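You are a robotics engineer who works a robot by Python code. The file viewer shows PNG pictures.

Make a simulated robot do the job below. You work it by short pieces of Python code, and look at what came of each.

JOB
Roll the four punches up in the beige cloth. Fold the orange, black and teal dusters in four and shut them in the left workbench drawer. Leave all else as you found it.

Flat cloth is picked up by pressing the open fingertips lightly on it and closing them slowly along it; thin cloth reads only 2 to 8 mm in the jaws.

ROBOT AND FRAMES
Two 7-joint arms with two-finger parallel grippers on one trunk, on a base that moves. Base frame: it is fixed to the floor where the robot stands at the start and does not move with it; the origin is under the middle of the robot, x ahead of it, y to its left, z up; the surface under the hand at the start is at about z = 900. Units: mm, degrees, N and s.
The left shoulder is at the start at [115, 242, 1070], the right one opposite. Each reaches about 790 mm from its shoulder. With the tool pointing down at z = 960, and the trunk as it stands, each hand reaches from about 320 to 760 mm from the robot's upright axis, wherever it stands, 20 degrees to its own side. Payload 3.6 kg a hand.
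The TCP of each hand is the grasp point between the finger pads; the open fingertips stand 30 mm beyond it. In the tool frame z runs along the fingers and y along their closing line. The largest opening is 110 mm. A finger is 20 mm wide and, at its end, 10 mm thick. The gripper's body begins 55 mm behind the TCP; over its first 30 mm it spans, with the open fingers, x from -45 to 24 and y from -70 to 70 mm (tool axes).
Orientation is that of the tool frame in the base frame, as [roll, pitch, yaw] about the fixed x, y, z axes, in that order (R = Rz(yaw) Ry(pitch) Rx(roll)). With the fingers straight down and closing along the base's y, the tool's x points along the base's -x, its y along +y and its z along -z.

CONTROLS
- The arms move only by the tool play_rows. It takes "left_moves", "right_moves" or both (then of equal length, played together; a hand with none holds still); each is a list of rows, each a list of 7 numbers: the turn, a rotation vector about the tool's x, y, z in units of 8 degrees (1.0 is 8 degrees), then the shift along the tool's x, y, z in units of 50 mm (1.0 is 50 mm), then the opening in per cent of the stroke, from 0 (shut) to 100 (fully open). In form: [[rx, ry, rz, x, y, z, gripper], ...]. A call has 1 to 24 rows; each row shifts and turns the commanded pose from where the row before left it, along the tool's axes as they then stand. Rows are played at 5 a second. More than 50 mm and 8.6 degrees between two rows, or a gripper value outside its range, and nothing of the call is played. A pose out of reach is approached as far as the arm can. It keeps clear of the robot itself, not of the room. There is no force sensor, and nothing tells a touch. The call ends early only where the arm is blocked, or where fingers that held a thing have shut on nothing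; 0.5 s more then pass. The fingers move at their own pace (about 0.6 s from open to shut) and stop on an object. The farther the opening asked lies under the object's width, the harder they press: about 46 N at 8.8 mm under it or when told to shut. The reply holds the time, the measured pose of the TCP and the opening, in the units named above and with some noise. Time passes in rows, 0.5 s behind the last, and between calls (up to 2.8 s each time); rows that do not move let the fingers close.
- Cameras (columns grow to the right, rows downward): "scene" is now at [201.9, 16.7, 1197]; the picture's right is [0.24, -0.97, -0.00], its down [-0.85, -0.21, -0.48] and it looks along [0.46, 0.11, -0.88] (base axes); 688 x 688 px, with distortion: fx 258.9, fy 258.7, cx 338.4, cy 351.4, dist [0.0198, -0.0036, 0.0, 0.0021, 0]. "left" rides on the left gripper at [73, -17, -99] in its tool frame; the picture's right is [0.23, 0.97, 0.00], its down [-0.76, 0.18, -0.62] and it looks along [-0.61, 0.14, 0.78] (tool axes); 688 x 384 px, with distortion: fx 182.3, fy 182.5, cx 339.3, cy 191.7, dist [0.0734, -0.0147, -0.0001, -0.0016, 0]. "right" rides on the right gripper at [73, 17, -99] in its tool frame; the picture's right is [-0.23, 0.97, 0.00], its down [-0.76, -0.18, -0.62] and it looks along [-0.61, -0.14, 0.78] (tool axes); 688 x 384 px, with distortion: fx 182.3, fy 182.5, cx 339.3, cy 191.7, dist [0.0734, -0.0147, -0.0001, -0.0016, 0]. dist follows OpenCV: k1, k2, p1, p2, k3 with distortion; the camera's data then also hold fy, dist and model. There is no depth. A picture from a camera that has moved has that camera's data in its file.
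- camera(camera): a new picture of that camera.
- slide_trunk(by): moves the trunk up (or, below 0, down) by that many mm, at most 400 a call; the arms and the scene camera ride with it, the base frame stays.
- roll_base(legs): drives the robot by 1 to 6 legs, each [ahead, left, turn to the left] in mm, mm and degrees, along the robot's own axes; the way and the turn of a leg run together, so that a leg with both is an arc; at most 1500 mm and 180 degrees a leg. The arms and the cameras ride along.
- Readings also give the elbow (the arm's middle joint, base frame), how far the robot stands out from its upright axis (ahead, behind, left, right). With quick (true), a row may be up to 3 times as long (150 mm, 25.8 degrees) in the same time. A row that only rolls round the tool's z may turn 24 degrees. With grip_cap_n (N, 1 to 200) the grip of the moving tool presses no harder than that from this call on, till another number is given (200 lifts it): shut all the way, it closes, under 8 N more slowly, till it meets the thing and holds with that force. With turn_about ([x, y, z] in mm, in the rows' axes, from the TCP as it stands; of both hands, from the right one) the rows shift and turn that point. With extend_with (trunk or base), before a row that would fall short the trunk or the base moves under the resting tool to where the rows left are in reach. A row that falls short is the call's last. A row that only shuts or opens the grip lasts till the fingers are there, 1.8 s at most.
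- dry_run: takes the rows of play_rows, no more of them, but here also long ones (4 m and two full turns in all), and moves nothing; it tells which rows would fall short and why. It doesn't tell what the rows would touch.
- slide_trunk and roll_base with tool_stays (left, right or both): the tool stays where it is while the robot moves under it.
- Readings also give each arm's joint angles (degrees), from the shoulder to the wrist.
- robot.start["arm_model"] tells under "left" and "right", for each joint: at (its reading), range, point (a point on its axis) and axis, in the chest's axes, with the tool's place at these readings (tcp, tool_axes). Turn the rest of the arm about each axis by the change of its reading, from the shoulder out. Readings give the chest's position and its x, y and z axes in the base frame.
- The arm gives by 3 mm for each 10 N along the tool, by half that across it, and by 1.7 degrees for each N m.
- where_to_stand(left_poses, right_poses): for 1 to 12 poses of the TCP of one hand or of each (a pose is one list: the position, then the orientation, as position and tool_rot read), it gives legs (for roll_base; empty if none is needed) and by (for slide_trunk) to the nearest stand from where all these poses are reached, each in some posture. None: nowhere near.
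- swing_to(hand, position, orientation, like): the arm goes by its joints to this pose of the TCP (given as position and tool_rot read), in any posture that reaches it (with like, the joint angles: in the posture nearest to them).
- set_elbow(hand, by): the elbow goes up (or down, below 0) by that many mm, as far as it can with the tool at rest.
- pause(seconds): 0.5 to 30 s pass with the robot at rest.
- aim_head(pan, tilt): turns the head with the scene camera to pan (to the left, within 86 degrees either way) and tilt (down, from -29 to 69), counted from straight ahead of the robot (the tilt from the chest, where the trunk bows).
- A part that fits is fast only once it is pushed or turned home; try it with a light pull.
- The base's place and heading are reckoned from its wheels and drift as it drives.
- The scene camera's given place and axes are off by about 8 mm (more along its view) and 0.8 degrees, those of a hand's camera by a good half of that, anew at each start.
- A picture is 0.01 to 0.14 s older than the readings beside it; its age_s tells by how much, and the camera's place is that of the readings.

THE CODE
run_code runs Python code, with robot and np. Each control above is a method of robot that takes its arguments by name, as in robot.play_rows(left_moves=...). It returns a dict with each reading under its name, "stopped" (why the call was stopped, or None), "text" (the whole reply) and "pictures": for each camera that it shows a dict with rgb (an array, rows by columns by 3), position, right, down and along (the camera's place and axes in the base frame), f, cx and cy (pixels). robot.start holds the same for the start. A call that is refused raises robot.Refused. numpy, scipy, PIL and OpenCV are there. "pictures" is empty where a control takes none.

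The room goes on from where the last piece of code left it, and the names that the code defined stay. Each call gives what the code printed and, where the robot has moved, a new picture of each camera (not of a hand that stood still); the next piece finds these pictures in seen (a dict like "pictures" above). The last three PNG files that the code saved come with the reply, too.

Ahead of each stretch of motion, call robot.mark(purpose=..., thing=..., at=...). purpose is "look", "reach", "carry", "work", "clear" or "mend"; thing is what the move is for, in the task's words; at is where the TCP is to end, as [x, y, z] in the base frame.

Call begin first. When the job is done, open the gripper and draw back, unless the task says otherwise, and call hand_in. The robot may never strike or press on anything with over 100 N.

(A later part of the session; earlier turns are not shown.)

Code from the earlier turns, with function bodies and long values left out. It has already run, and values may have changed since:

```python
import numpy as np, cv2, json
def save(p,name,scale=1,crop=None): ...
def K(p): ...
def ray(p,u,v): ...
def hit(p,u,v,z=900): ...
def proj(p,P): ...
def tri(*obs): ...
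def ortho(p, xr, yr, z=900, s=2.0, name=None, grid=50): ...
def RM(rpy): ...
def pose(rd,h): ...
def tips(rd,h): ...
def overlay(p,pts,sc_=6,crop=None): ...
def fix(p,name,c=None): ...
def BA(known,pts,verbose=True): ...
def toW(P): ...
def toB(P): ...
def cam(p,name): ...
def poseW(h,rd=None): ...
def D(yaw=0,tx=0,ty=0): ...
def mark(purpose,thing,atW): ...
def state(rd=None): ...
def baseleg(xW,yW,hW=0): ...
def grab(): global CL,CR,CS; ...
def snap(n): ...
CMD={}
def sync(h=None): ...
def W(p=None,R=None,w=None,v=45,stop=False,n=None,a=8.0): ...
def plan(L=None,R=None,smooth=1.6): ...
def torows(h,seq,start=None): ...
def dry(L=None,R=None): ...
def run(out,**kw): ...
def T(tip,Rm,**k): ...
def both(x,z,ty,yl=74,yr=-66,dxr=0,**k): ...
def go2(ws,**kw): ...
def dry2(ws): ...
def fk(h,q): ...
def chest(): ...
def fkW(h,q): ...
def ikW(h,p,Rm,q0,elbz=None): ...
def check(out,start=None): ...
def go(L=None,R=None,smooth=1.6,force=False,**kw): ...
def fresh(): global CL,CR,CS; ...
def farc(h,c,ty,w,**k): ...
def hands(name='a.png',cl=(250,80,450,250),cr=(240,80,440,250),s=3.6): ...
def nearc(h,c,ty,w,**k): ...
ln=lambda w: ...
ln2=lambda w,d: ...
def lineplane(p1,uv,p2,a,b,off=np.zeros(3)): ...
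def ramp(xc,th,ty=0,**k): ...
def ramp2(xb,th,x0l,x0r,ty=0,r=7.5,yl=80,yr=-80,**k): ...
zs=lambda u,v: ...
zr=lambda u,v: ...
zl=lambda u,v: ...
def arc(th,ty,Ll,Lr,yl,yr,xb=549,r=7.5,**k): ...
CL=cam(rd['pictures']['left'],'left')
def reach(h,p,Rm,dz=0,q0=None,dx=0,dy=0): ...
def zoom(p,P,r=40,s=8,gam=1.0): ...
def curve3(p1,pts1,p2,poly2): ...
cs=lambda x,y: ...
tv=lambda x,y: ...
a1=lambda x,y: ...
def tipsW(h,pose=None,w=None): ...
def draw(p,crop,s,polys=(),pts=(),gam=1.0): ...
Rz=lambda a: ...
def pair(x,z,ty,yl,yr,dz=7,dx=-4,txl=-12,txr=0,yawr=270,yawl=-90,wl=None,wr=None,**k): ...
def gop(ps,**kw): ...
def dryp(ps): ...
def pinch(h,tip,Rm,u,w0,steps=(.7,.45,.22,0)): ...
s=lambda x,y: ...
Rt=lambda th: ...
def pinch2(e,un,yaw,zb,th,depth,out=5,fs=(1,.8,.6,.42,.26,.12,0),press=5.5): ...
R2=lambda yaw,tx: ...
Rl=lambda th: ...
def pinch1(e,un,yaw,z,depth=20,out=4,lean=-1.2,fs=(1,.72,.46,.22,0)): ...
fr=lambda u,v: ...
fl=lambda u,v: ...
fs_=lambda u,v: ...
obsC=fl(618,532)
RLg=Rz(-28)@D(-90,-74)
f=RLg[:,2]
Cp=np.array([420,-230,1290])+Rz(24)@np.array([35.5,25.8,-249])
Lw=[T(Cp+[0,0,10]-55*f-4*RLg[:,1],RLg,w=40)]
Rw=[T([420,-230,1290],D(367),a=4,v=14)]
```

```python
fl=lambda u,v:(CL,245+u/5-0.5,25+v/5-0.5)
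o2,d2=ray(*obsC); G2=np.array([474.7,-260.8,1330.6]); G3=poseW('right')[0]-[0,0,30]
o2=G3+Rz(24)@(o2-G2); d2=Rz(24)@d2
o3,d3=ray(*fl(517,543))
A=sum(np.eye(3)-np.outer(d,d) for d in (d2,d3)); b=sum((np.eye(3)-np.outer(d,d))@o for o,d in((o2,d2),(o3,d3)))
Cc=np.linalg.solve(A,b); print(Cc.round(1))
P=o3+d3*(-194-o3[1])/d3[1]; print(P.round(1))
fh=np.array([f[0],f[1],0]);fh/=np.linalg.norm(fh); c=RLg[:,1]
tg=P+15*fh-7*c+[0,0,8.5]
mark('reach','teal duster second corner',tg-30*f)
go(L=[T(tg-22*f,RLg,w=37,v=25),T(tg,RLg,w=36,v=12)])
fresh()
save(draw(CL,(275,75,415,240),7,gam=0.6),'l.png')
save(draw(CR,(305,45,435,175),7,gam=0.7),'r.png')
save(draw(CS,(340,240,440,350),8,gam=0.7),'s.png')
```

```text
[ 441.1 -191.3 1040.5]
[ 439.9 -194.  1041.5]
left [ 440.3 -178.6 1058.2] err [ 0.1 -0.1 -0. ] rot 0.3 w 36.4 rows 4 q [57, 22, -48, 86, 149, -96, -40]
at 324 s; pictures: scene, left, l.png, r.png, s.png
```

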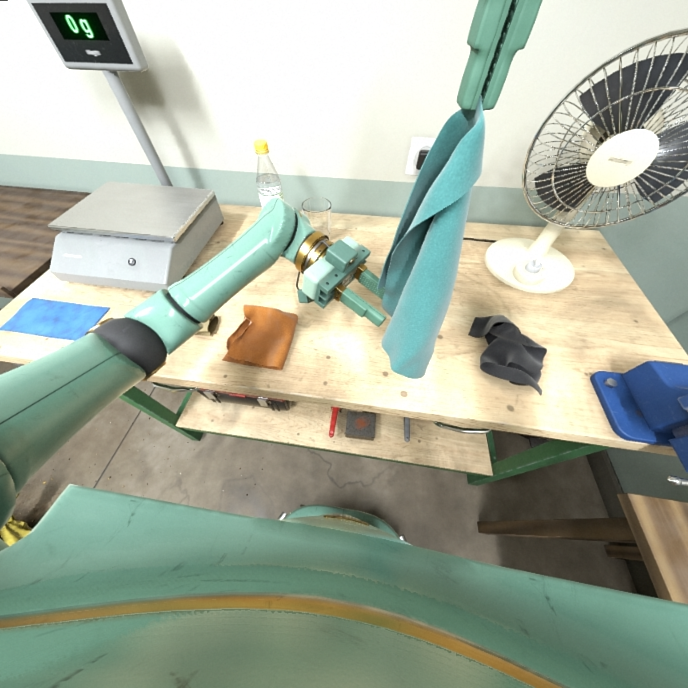

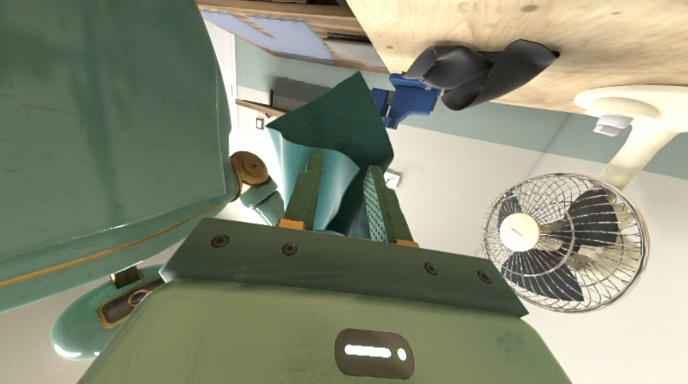

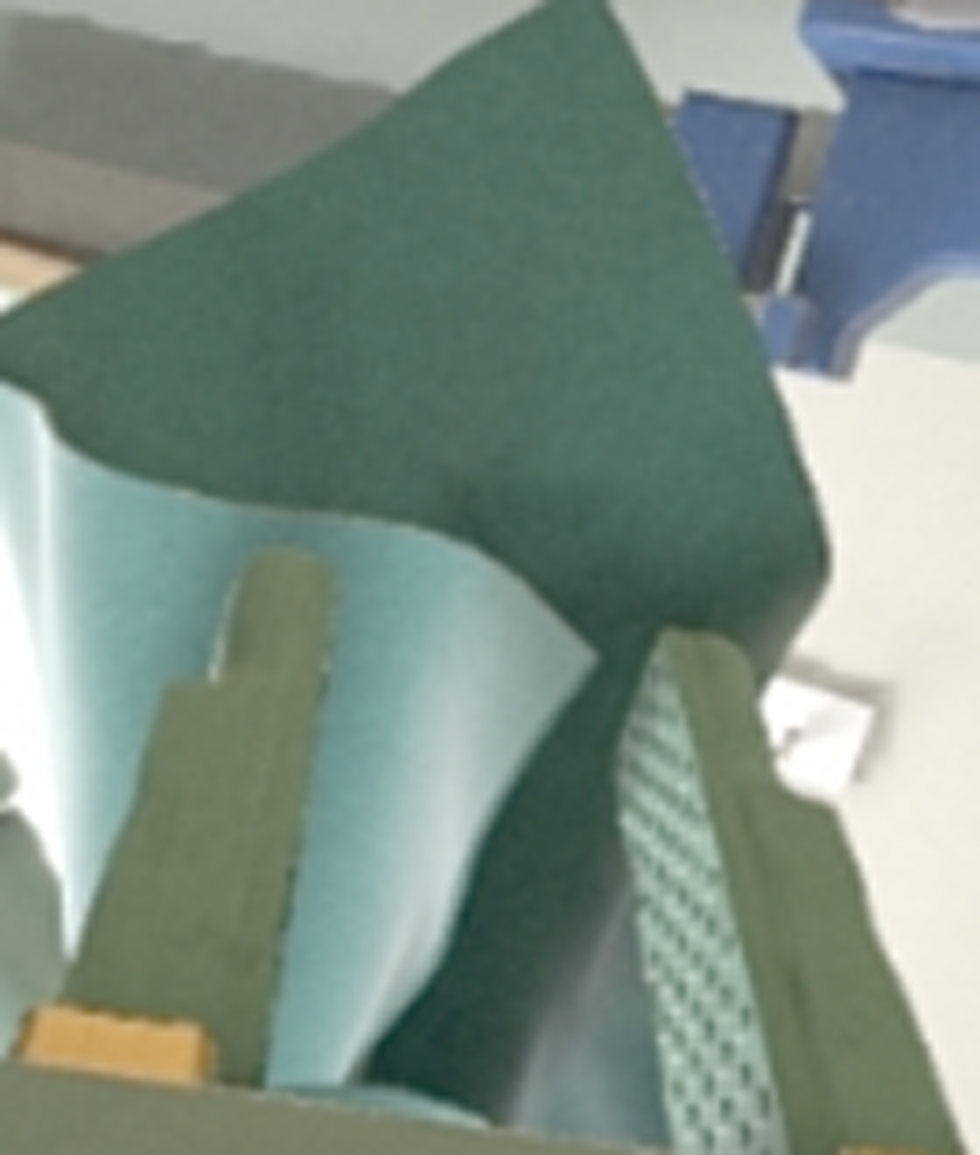

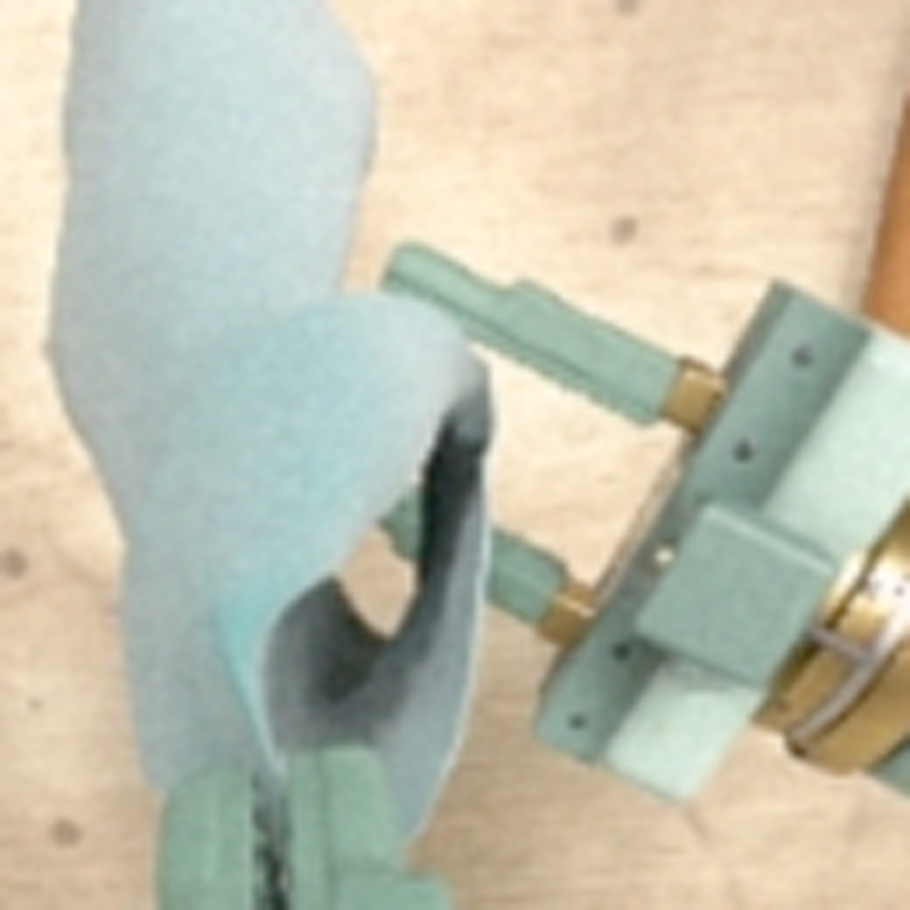

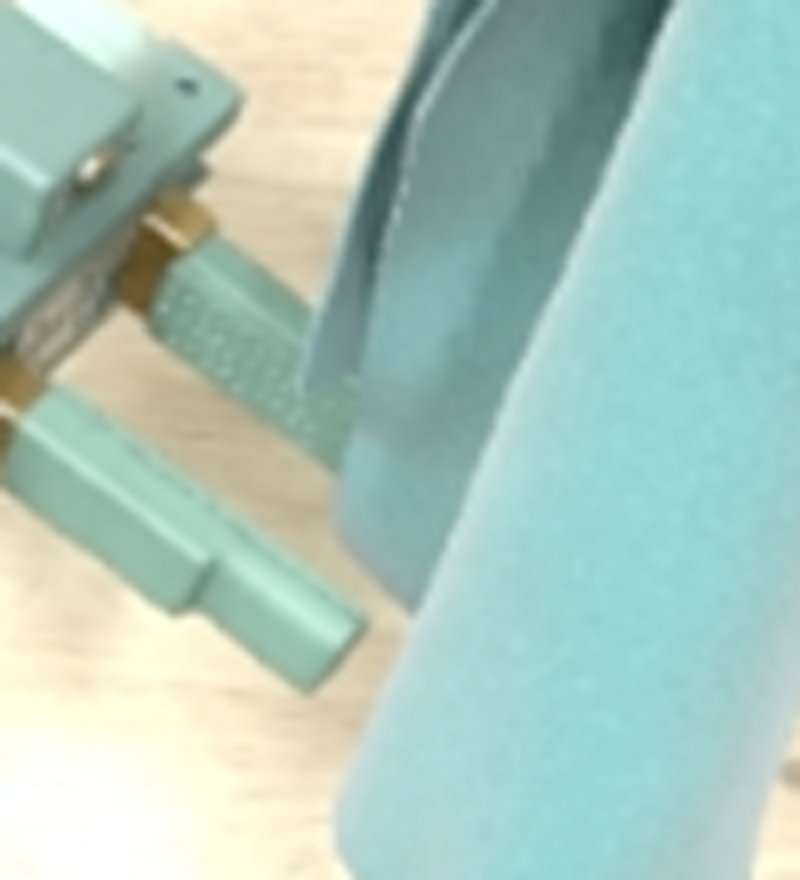

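```python
fl2=lambda u,v:(CL,275+u/7-0.5,75+v/7-0.5)
o4,d4=ray(*fl2(598,657))
A=sum(np.eye(3)-np.outer(d,d) for d in (d2,d3,d4)); b=sum((np.eye(3)-np.outer(d,d))@o for o,d in((o2,d2),(o3,d3),(o4,d4)))
Cc=np.linalg.solve(A,b); print(Cc.round(1))
A=sum(np.eye(3)-np.outer(d,d) for d in (d3,d4)); b=sum((np.eye(3)-np.outer(d,d))@o for o,d in((o3,d3),(o4,d4)))
Cc2=np.linalg.solve(A,b); print(Cc2.round(1))
p,Rm=poseW('left')
for X in (Cc,Cc2): print((Rm.T@(X-p)).round(1))
# hem points at the height of the corner
for uv in [(598,657),(540,600),(490,555),(430,527),(350,512),(250,503),(150,483)]:
    X=hit(*fl2(*uv),z=Cc[2]-1); print(uv,X.round(1),(Rm.T@(X-p)).round(1))
```

```text
[ 441.7 -192.1 1040.8]
[ 443.4 -187.  1040.4]
[13.7  7.5 15.6]
[15.4  6.7 10.6]
(598, 657) [ 444.3 -186.5 1039.8] [16.3  7.2  9.9]
(540, 600) [ 431.5 -203.2 1039.8] [10.7  3.7 29.9]
(490, 555) [ 418.1 -219.5 1039.8] [ 5.  -0.5 49.7]
(430, 527) [ 406.4 -225.8 1039.8] [ 2.  -7.9 60.4]
(350, 512) [ 397.6 -219.6 1039.8] [  2.4 -18.7  59.1]
(250, 503) [ 390.7 -206.4 1039.8] [  4.8 -30.9  50.9]
(150, 483) [ 380.5 -200.  1039.8] [  5.  -42.9  50.1]
at 324 s; pictures: none, as the robot has not moved
```

```python
tg2=tg+4*f+2.5*RLg[:,0]
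go(L=[T(tg2,RLg,w=32,n=1),T(tg2-1*c,RLg,w=22,n=1),T(tg2-2*c,RLg,w=11,n=1),T(tg2-2*c,RLg,w=0,n=1),W(n=2)])
fresh()
save(draw(CL,(275,75,415,240),7,gam=0.6),'l.png')
save(draw(CS,(340,240,440,350),8,gam=0.7),'s.png')
```

```text
left [ 436.7 -180.7 1054.8] err [-0.3 -0.4  0.1] rot 0.3 w 1.9 rows 6 q [56, 22, -48, 86, 148, -96, -41]
at 327 s; pictures: scene, left, l.png, s.png
```

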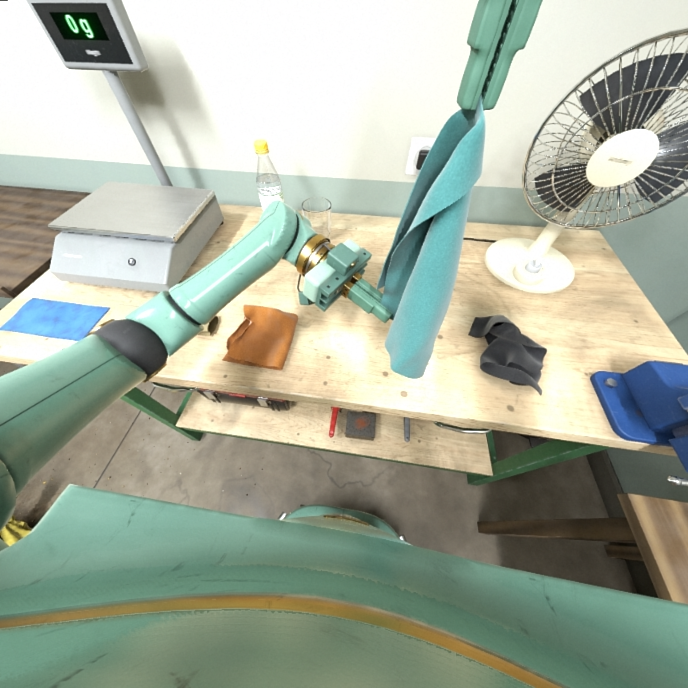

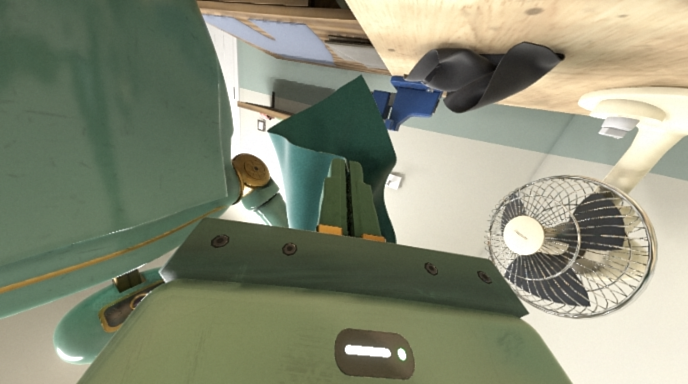

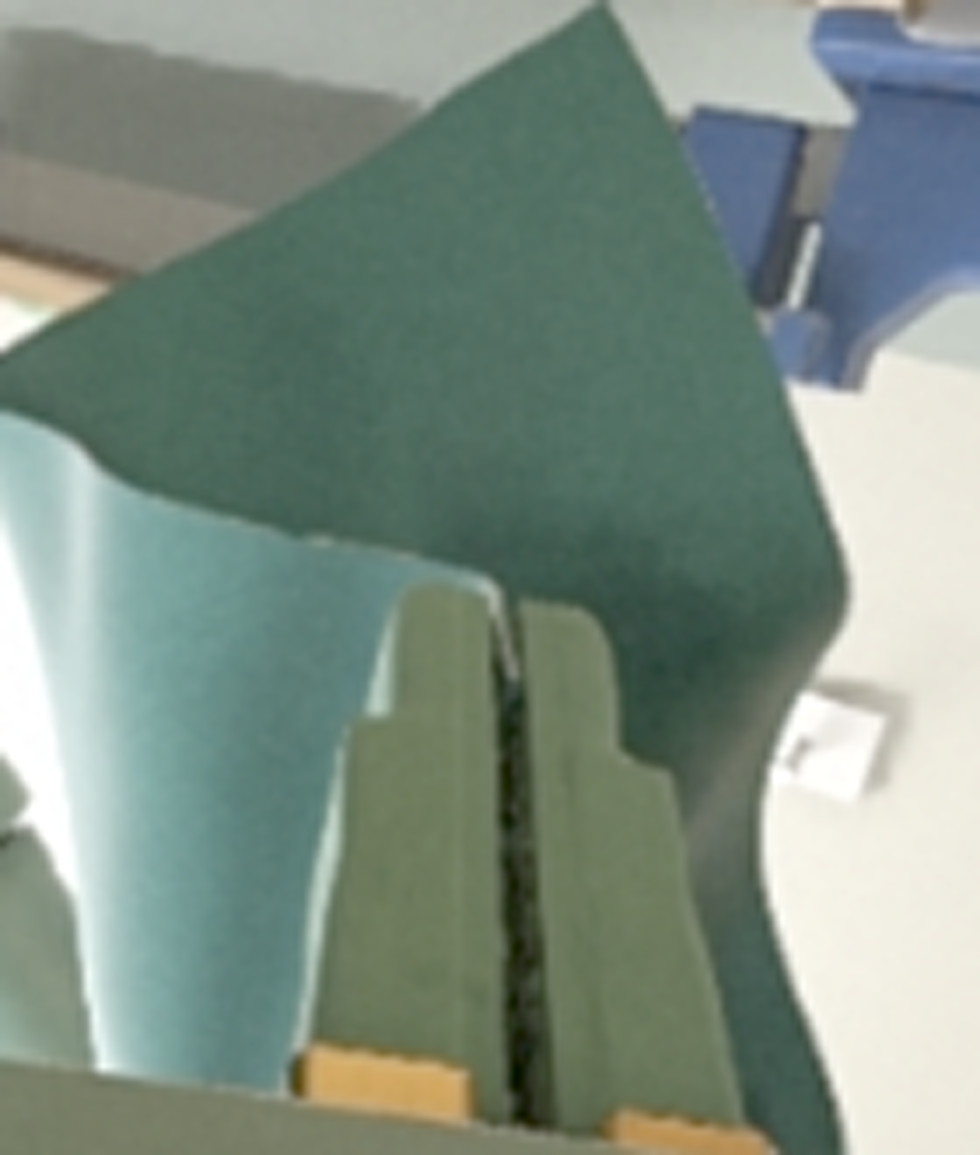

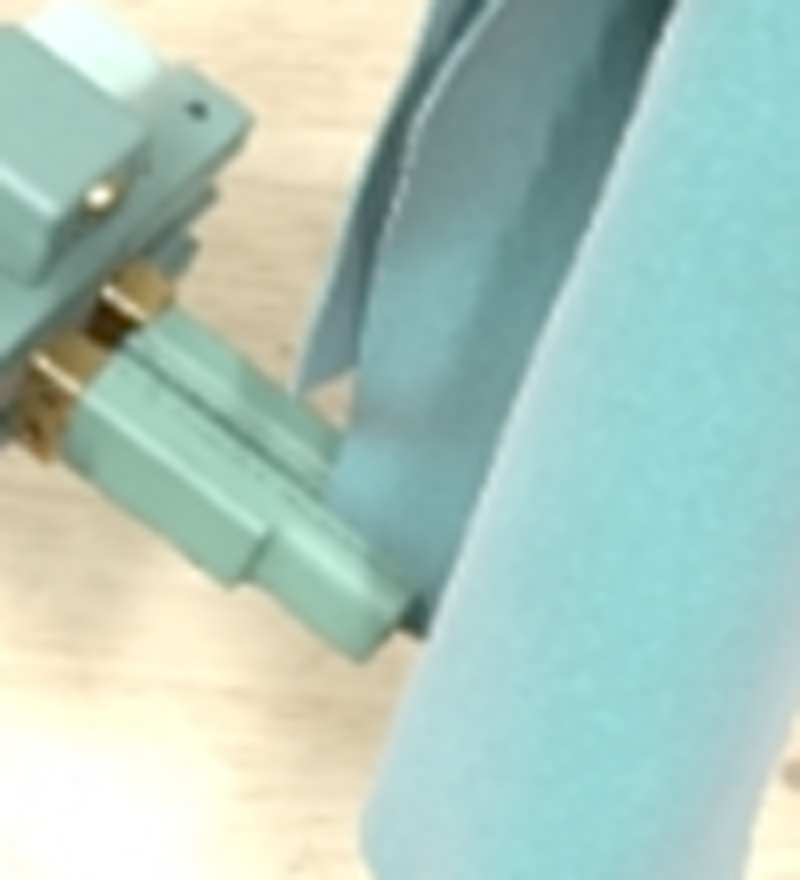

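```python
pl,Rl0=CMD['left'][:2]; pr,Rr0=CMD['right'][:2]
tl=pl+30*Rl0[:,2]; tr=pr+30*Rr0[:,2]; print(tl,tr,np.linalg.norm(tl-tr))
m0=(tl+tr)/2; m1=np.array([318,-185,1165.])
v0=tr-tl; a0=np.degrees(np.arctan2(-v0[1],v0[2])); a1=96
Lw=[];Rw=[]
for s,dist in ((.15,234),(.35,226),(.55,222),(.78,222),(1,230)):
    a=np.radians(a0+(a1-a0)*s); v=np.array([-4,-np.sin(a)*dist,np.cos(a)*dist]); m=m0+(m1-m0)*s
    Lw.append(T(m-v/2,Rz(-28*(1-s))@D(-90,-74+62*s))); Rw.append(T(m+v/2,D(367-97*s)))
    print((m-v/2).round(),(m+v/2).round())
mark('work','teal duster',Lw[-1]['p'])
go(L=Lw,R=Rw); robot.pause(seconds=1.0)
fresh()
save(CS,'s.png',2,crop=(130,100,620,600))
```

```text
[ 423.4 -205.8 1046.4] [ 420. -230. 1290.] 244.77784545818923
[ 408. -174. 1057.] [ 404. -251. 1278.]
[ 387. -138. 1077.] [ 383. -275. 1257.]
[ 367. -108. 1103.] [ 363. -291. 1230.]
[ 343.  -84. 1139.] [ 339. -300. 1192.]
[ 320.  -71. 1177.] [ 316. -299. 1153.]
left [ 320.1  -65.  1206.6] err [ 0.1 -0.6  0.2] rot 0.2 w 1.9 rows 13 q [114, 41, -72, 127, 156, -114, 40]
right [ 315.3 -299.6 1182.4] err [-0.7 -0.2 -0.6] rot 0.2 w 2.4 rows 13 q [139, 37, -102, 128, -85, 98, -36]
at 332 s; pictures: scene, right, left, s.png
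```

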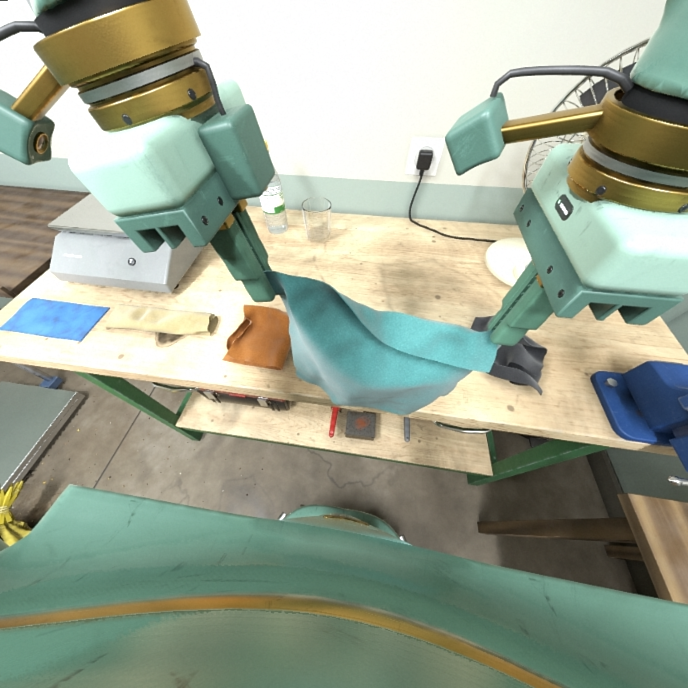

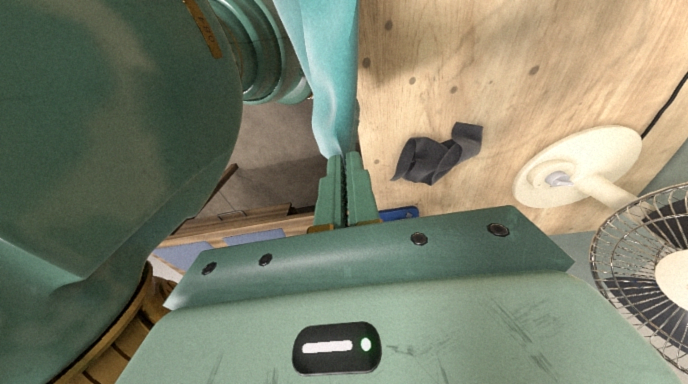

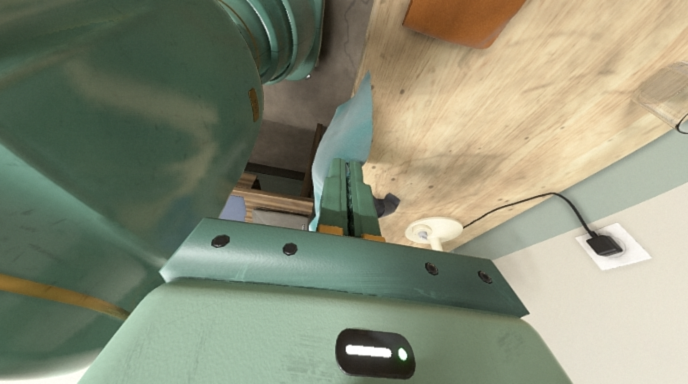

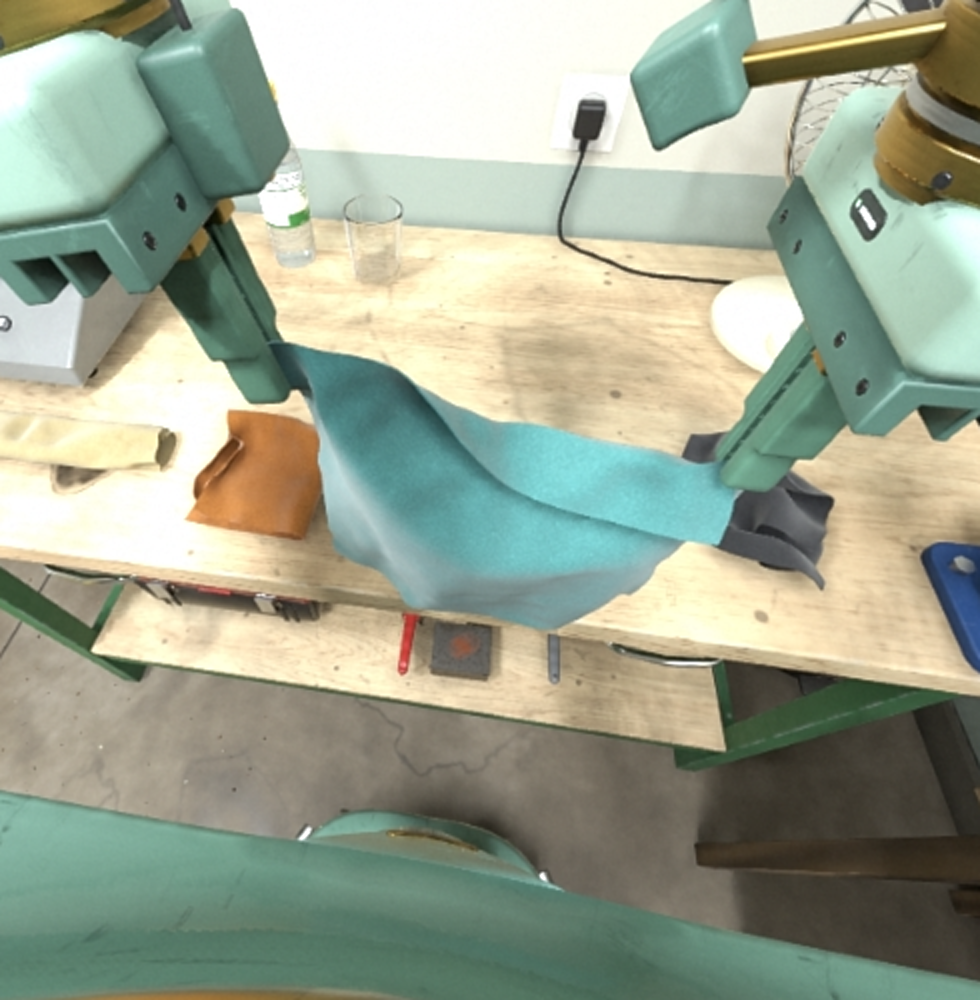

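```python
fresh()
save(draw(CS,(250,250,530,430),5,gam=0.9),'s.png')
save(draw(CL,(290,50,410,240),6,gam=0.7),'l.png')
save(draw(CR,(265,0,405,185),6,gam=0.7),'r.png')
```

```text
at 333 s; pictures: s.png, l.png, r.png
```

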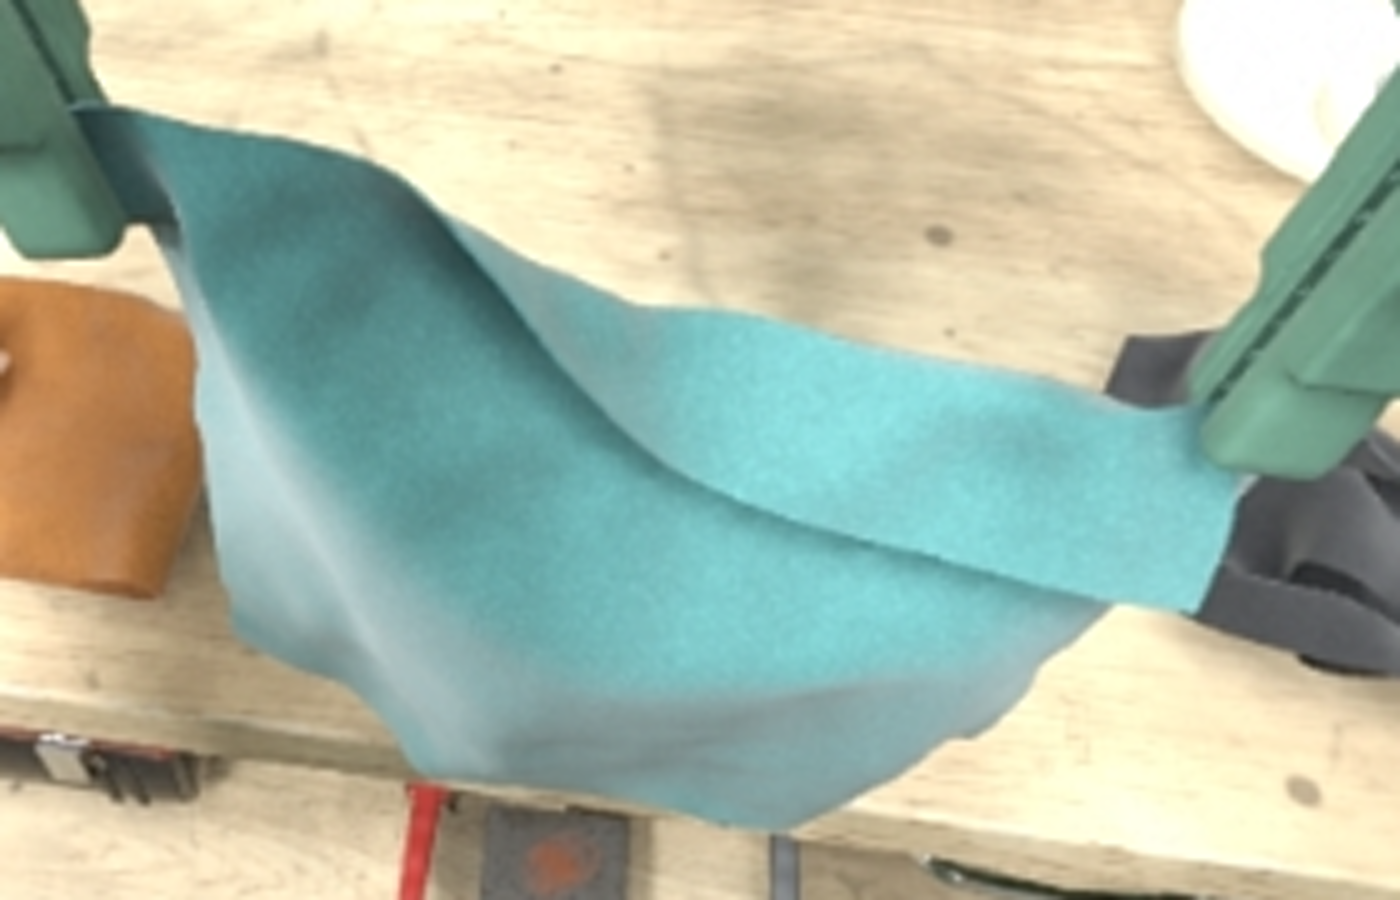

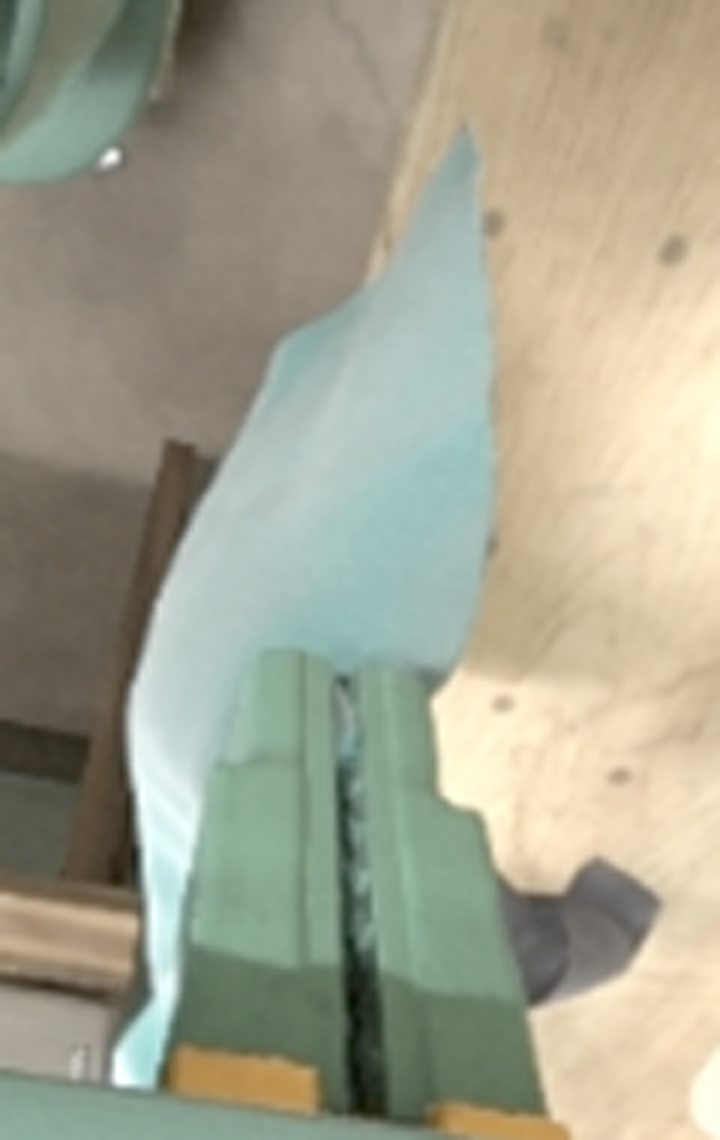

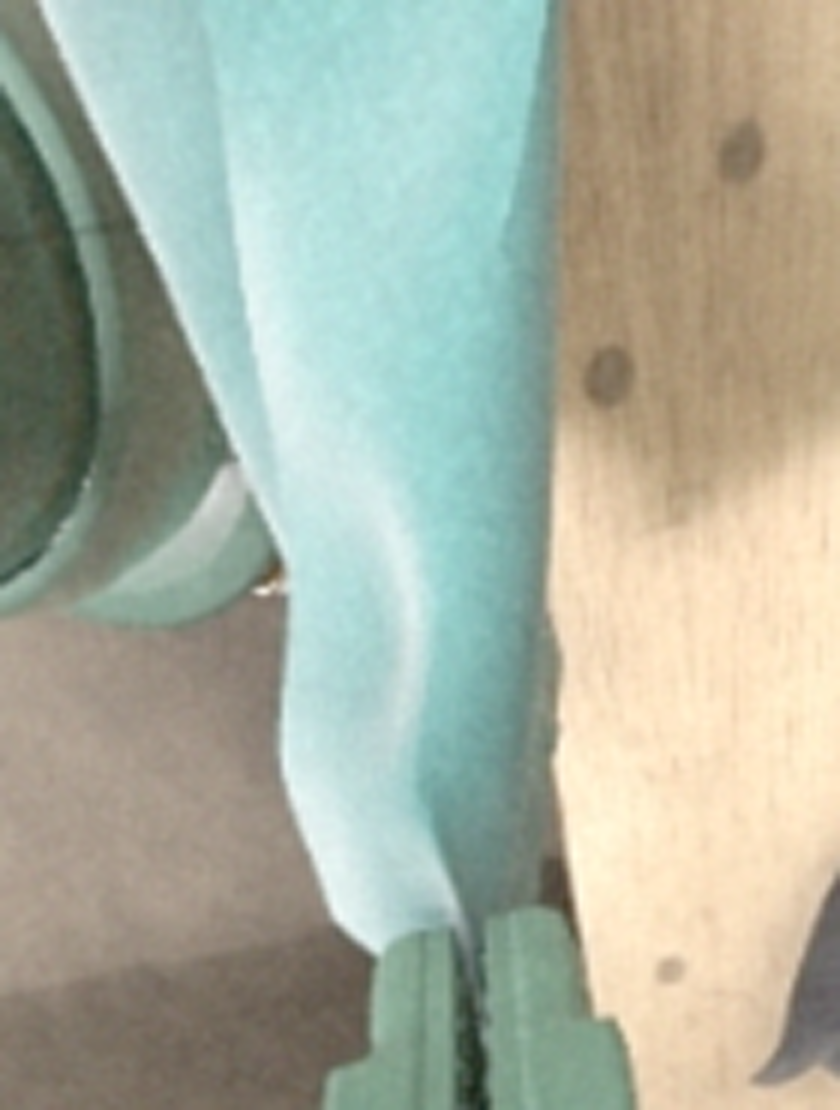

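```python
print(tri((CS,250+238/5-.5,250+640/5-.5),(CL,290+467/6-.5,50+122/6-.5)))
ps=[pair(294,1155,8,-68,-302,dz=-23,dx=-4),
    pair(294,1100,12,-68,-302,dz=-23,dx=-4),
    pair(297,995,12,-68,-302,dz=-23,dx=-4),
    pair(348,962,14,-66,-300,dz=-12,dx=-18,v=35),
    pair(440,937,15,-62,-296,dz=2,dx=-31,v=35),
    pair(570,928,6,-57,-291,dz=5,dx=-32,v=35),
    pair(605,920,0,-56,-290,dz=6,dx=-32,v=25)]
mark('work','teal duster',[605,-56,950])
gop(ps)
fresh()
ortho(CS,(320,680),(-360,20),z=902,s=2.5,name='o.png')
save(CL,'l.png',1.5);save(CR,'r.png',1.5)
```

```text
(array([346.3, -65.1, 952.7]), [0.3, 0.3])
left [605.3 -50.3 950.3] err [ 0.3 -0.5  1. ] rot 0.1 w 1.9 rows 14 q [79, 19, -71, 59, 111, -102, -21]
right [ 573.3 -291.6  955.6] err [ 0.3 -1.6 -0.4] rot 0.2 w 2.4 rows 14 q [104, 15, -119, 68, -95, 81, -65]
at 337 s; pictures: scene, right, left, o.png, l.png, r.png
```

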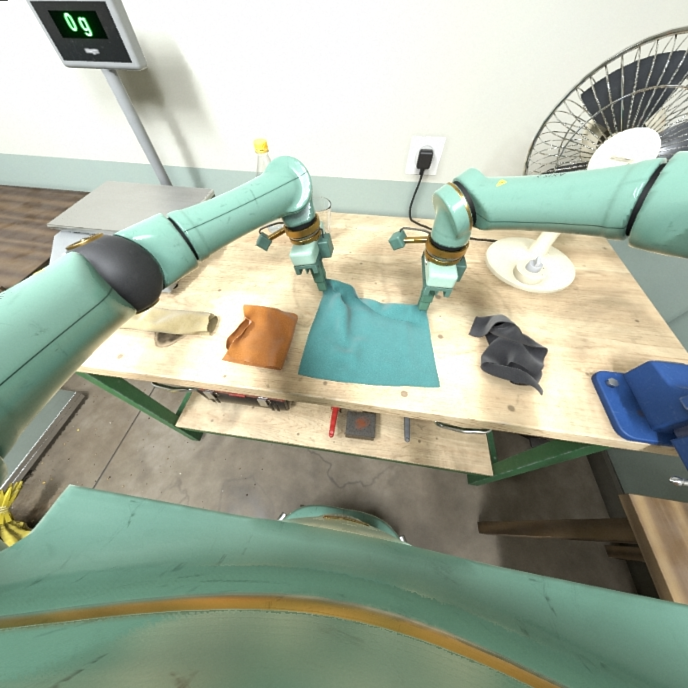

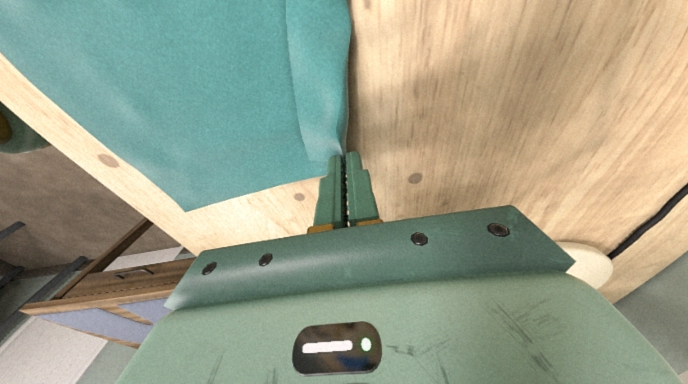

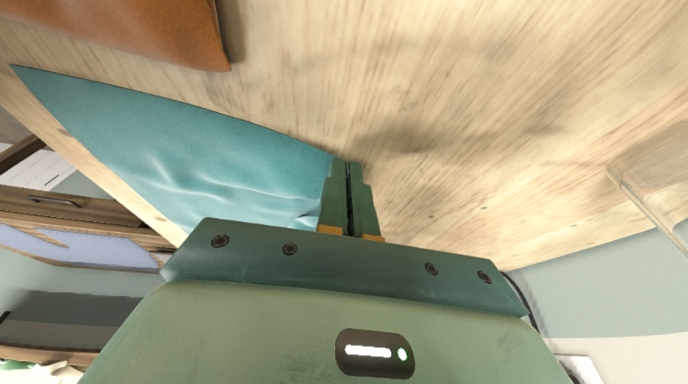

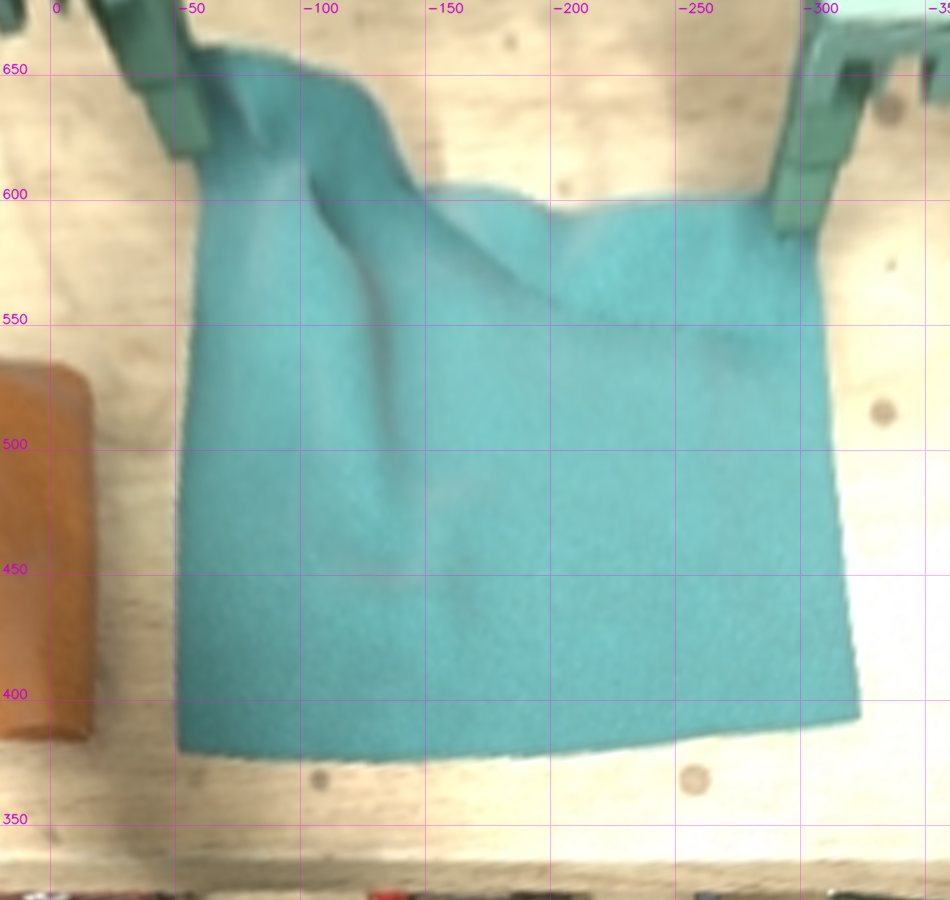

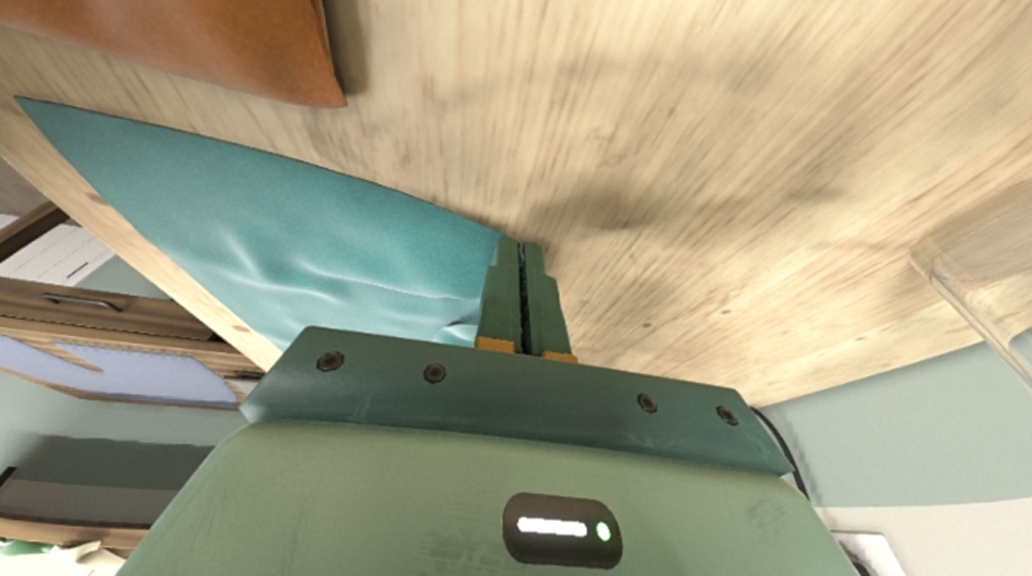

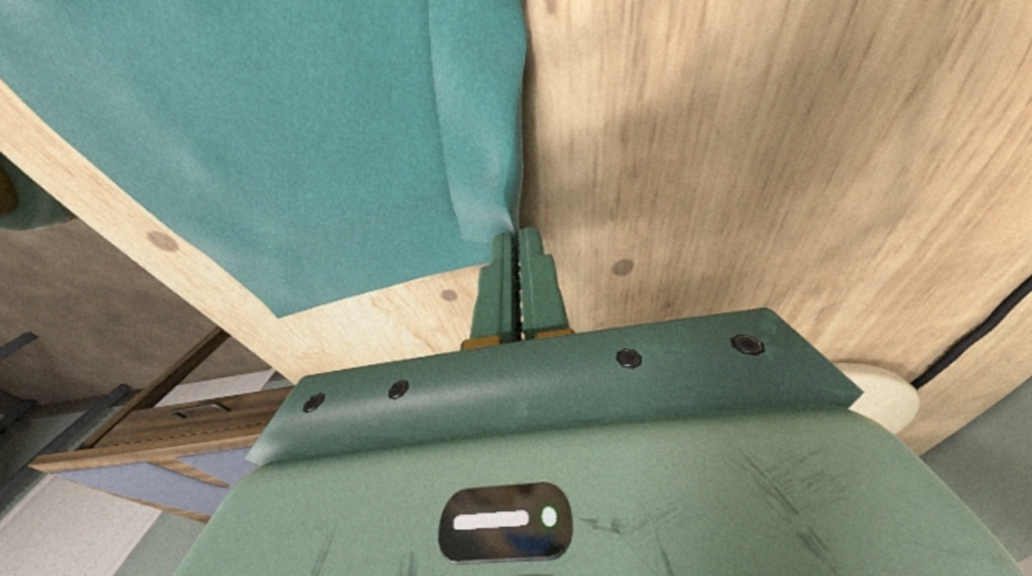

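```python
def P2(l,r,**k):
    return T([l[0],l[1],l[2]],D(-90,-12,l[3]),**k),T([r[0],r[1],r[2]],D(270,0,r[3]),**k)
ps=[P2((587,-55,963,-6),(558,-295,961,4),v=30),
    P2((542,-54,990,-10),(528,-300,975,8),v=30),
    P2((490,-54,988,-14),(496,-302,974,12),v=30),
    P2((442,-54,967,-18),(467,-302,963,16),v=30),
    P2((410,-54,947,-20),(450,-302,951,20),v=22)]
mark('work','teal duster',[400,-48,942])
gop(ps)
fresh()
ortho(CS,(320,620),(-360,20),z=902,s=2.5,name='o.png')
save(CL,'l.png',1.5);save(CR,'r.png',1.5)
```

```text
left [399.9 -47.9 975.4] err [-0.1 -0.2  0.8] rot 0.2 w 1.9 rows 9 q [71, 47, -78, 134, 84, -99, 23]
right [ 460.1 -303.2  978.6] err [-0.2 -1.2 -0.6] rot 0.2 w 2.4 rows 9 q [108, 22, -120, 86, -86, 93, -66]
at 339 s; pictures: scene, right, left, o.png, l.png, r.png
```

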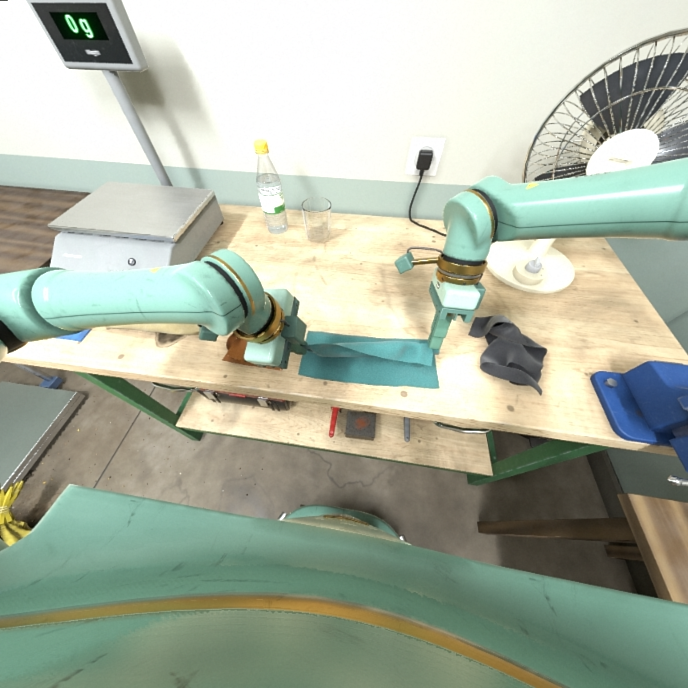

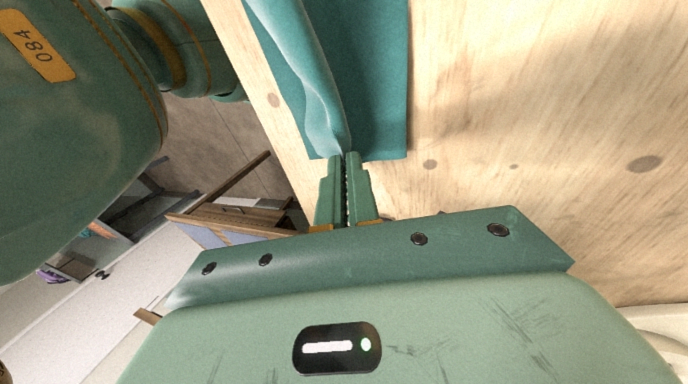

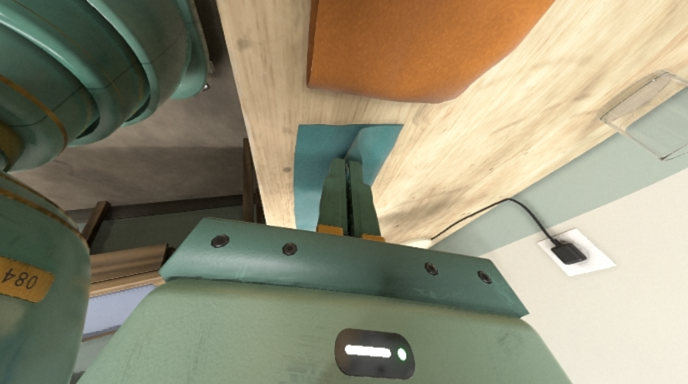

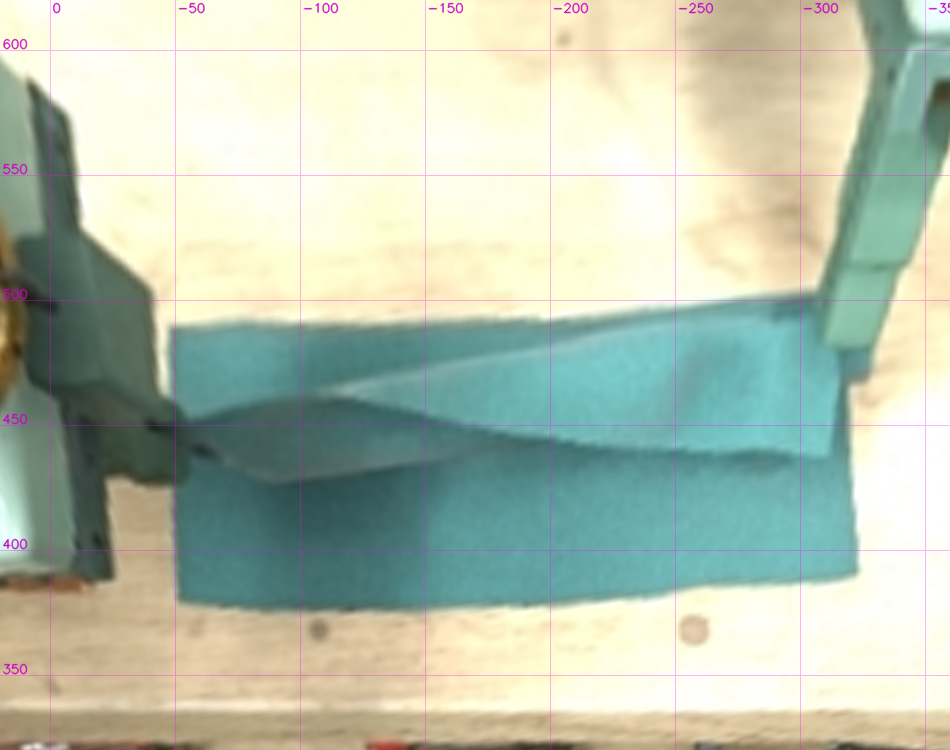

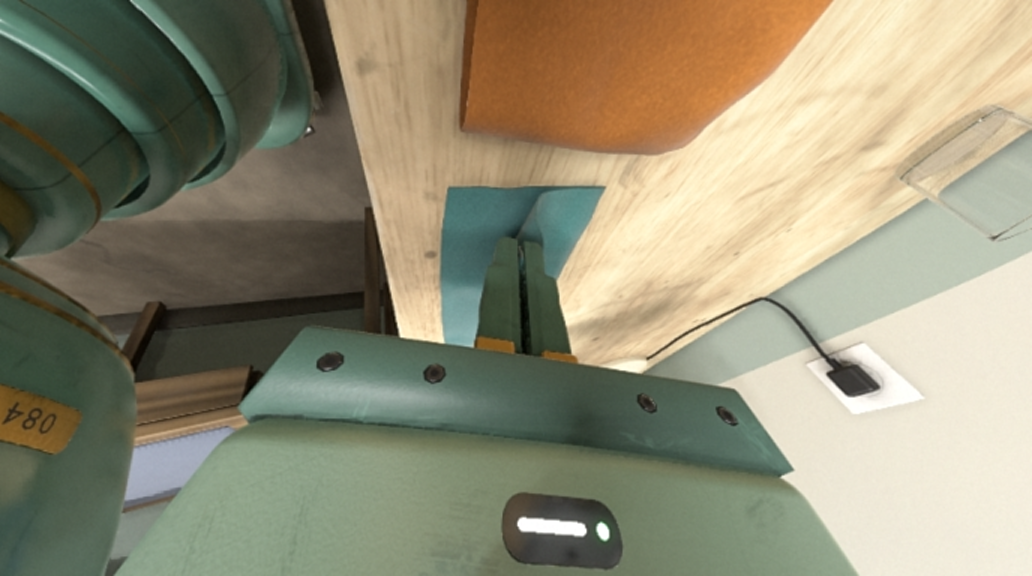

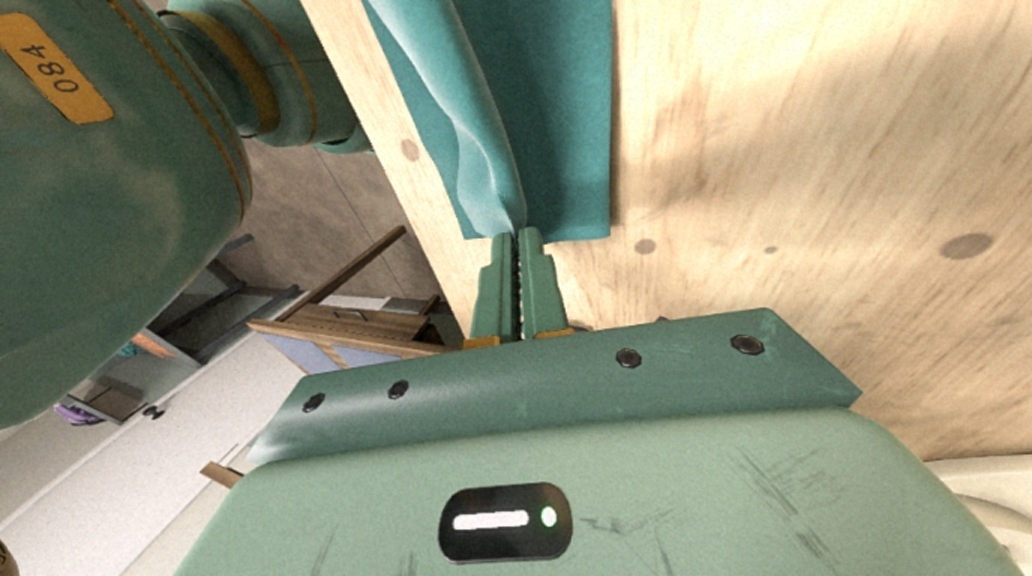

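```python
ps=[P2((444,-54,977,-18),(474,-302,971,28),v=30),
    P2((470,-54,974,-16),(496,-302,962,36),v=20),
    P2((460,-54,960,-18),(486,-302,950,38),v=16)]
mark('work','teal duster',[450,-48,988])
gop(ps)
fresh()
ortho(CS,(320,620),(-360,20),z=905,s=2.5,name='o.png')
save(CL,'l.png',3,crop=(220,60,480,240));save(CR,'r.png',3,crop=(200,0,480,200))
```

```text
left [451.3 -47.7 988.4] err [0.4 0.  0.5] rot 0.2 w 1.9 rows 5 q [73, 44, -74, 122, 91, -98, 14]
right [ 504.2 -303.1  974. ] err [-0.3 -1.1  0.4] rot 0.2 w 2.4 rows 5 q [99, 6, -126, 44, -86, 125, -104]
at 341 s; pictures: scene, right, left, o.png, l.png, r.png
```

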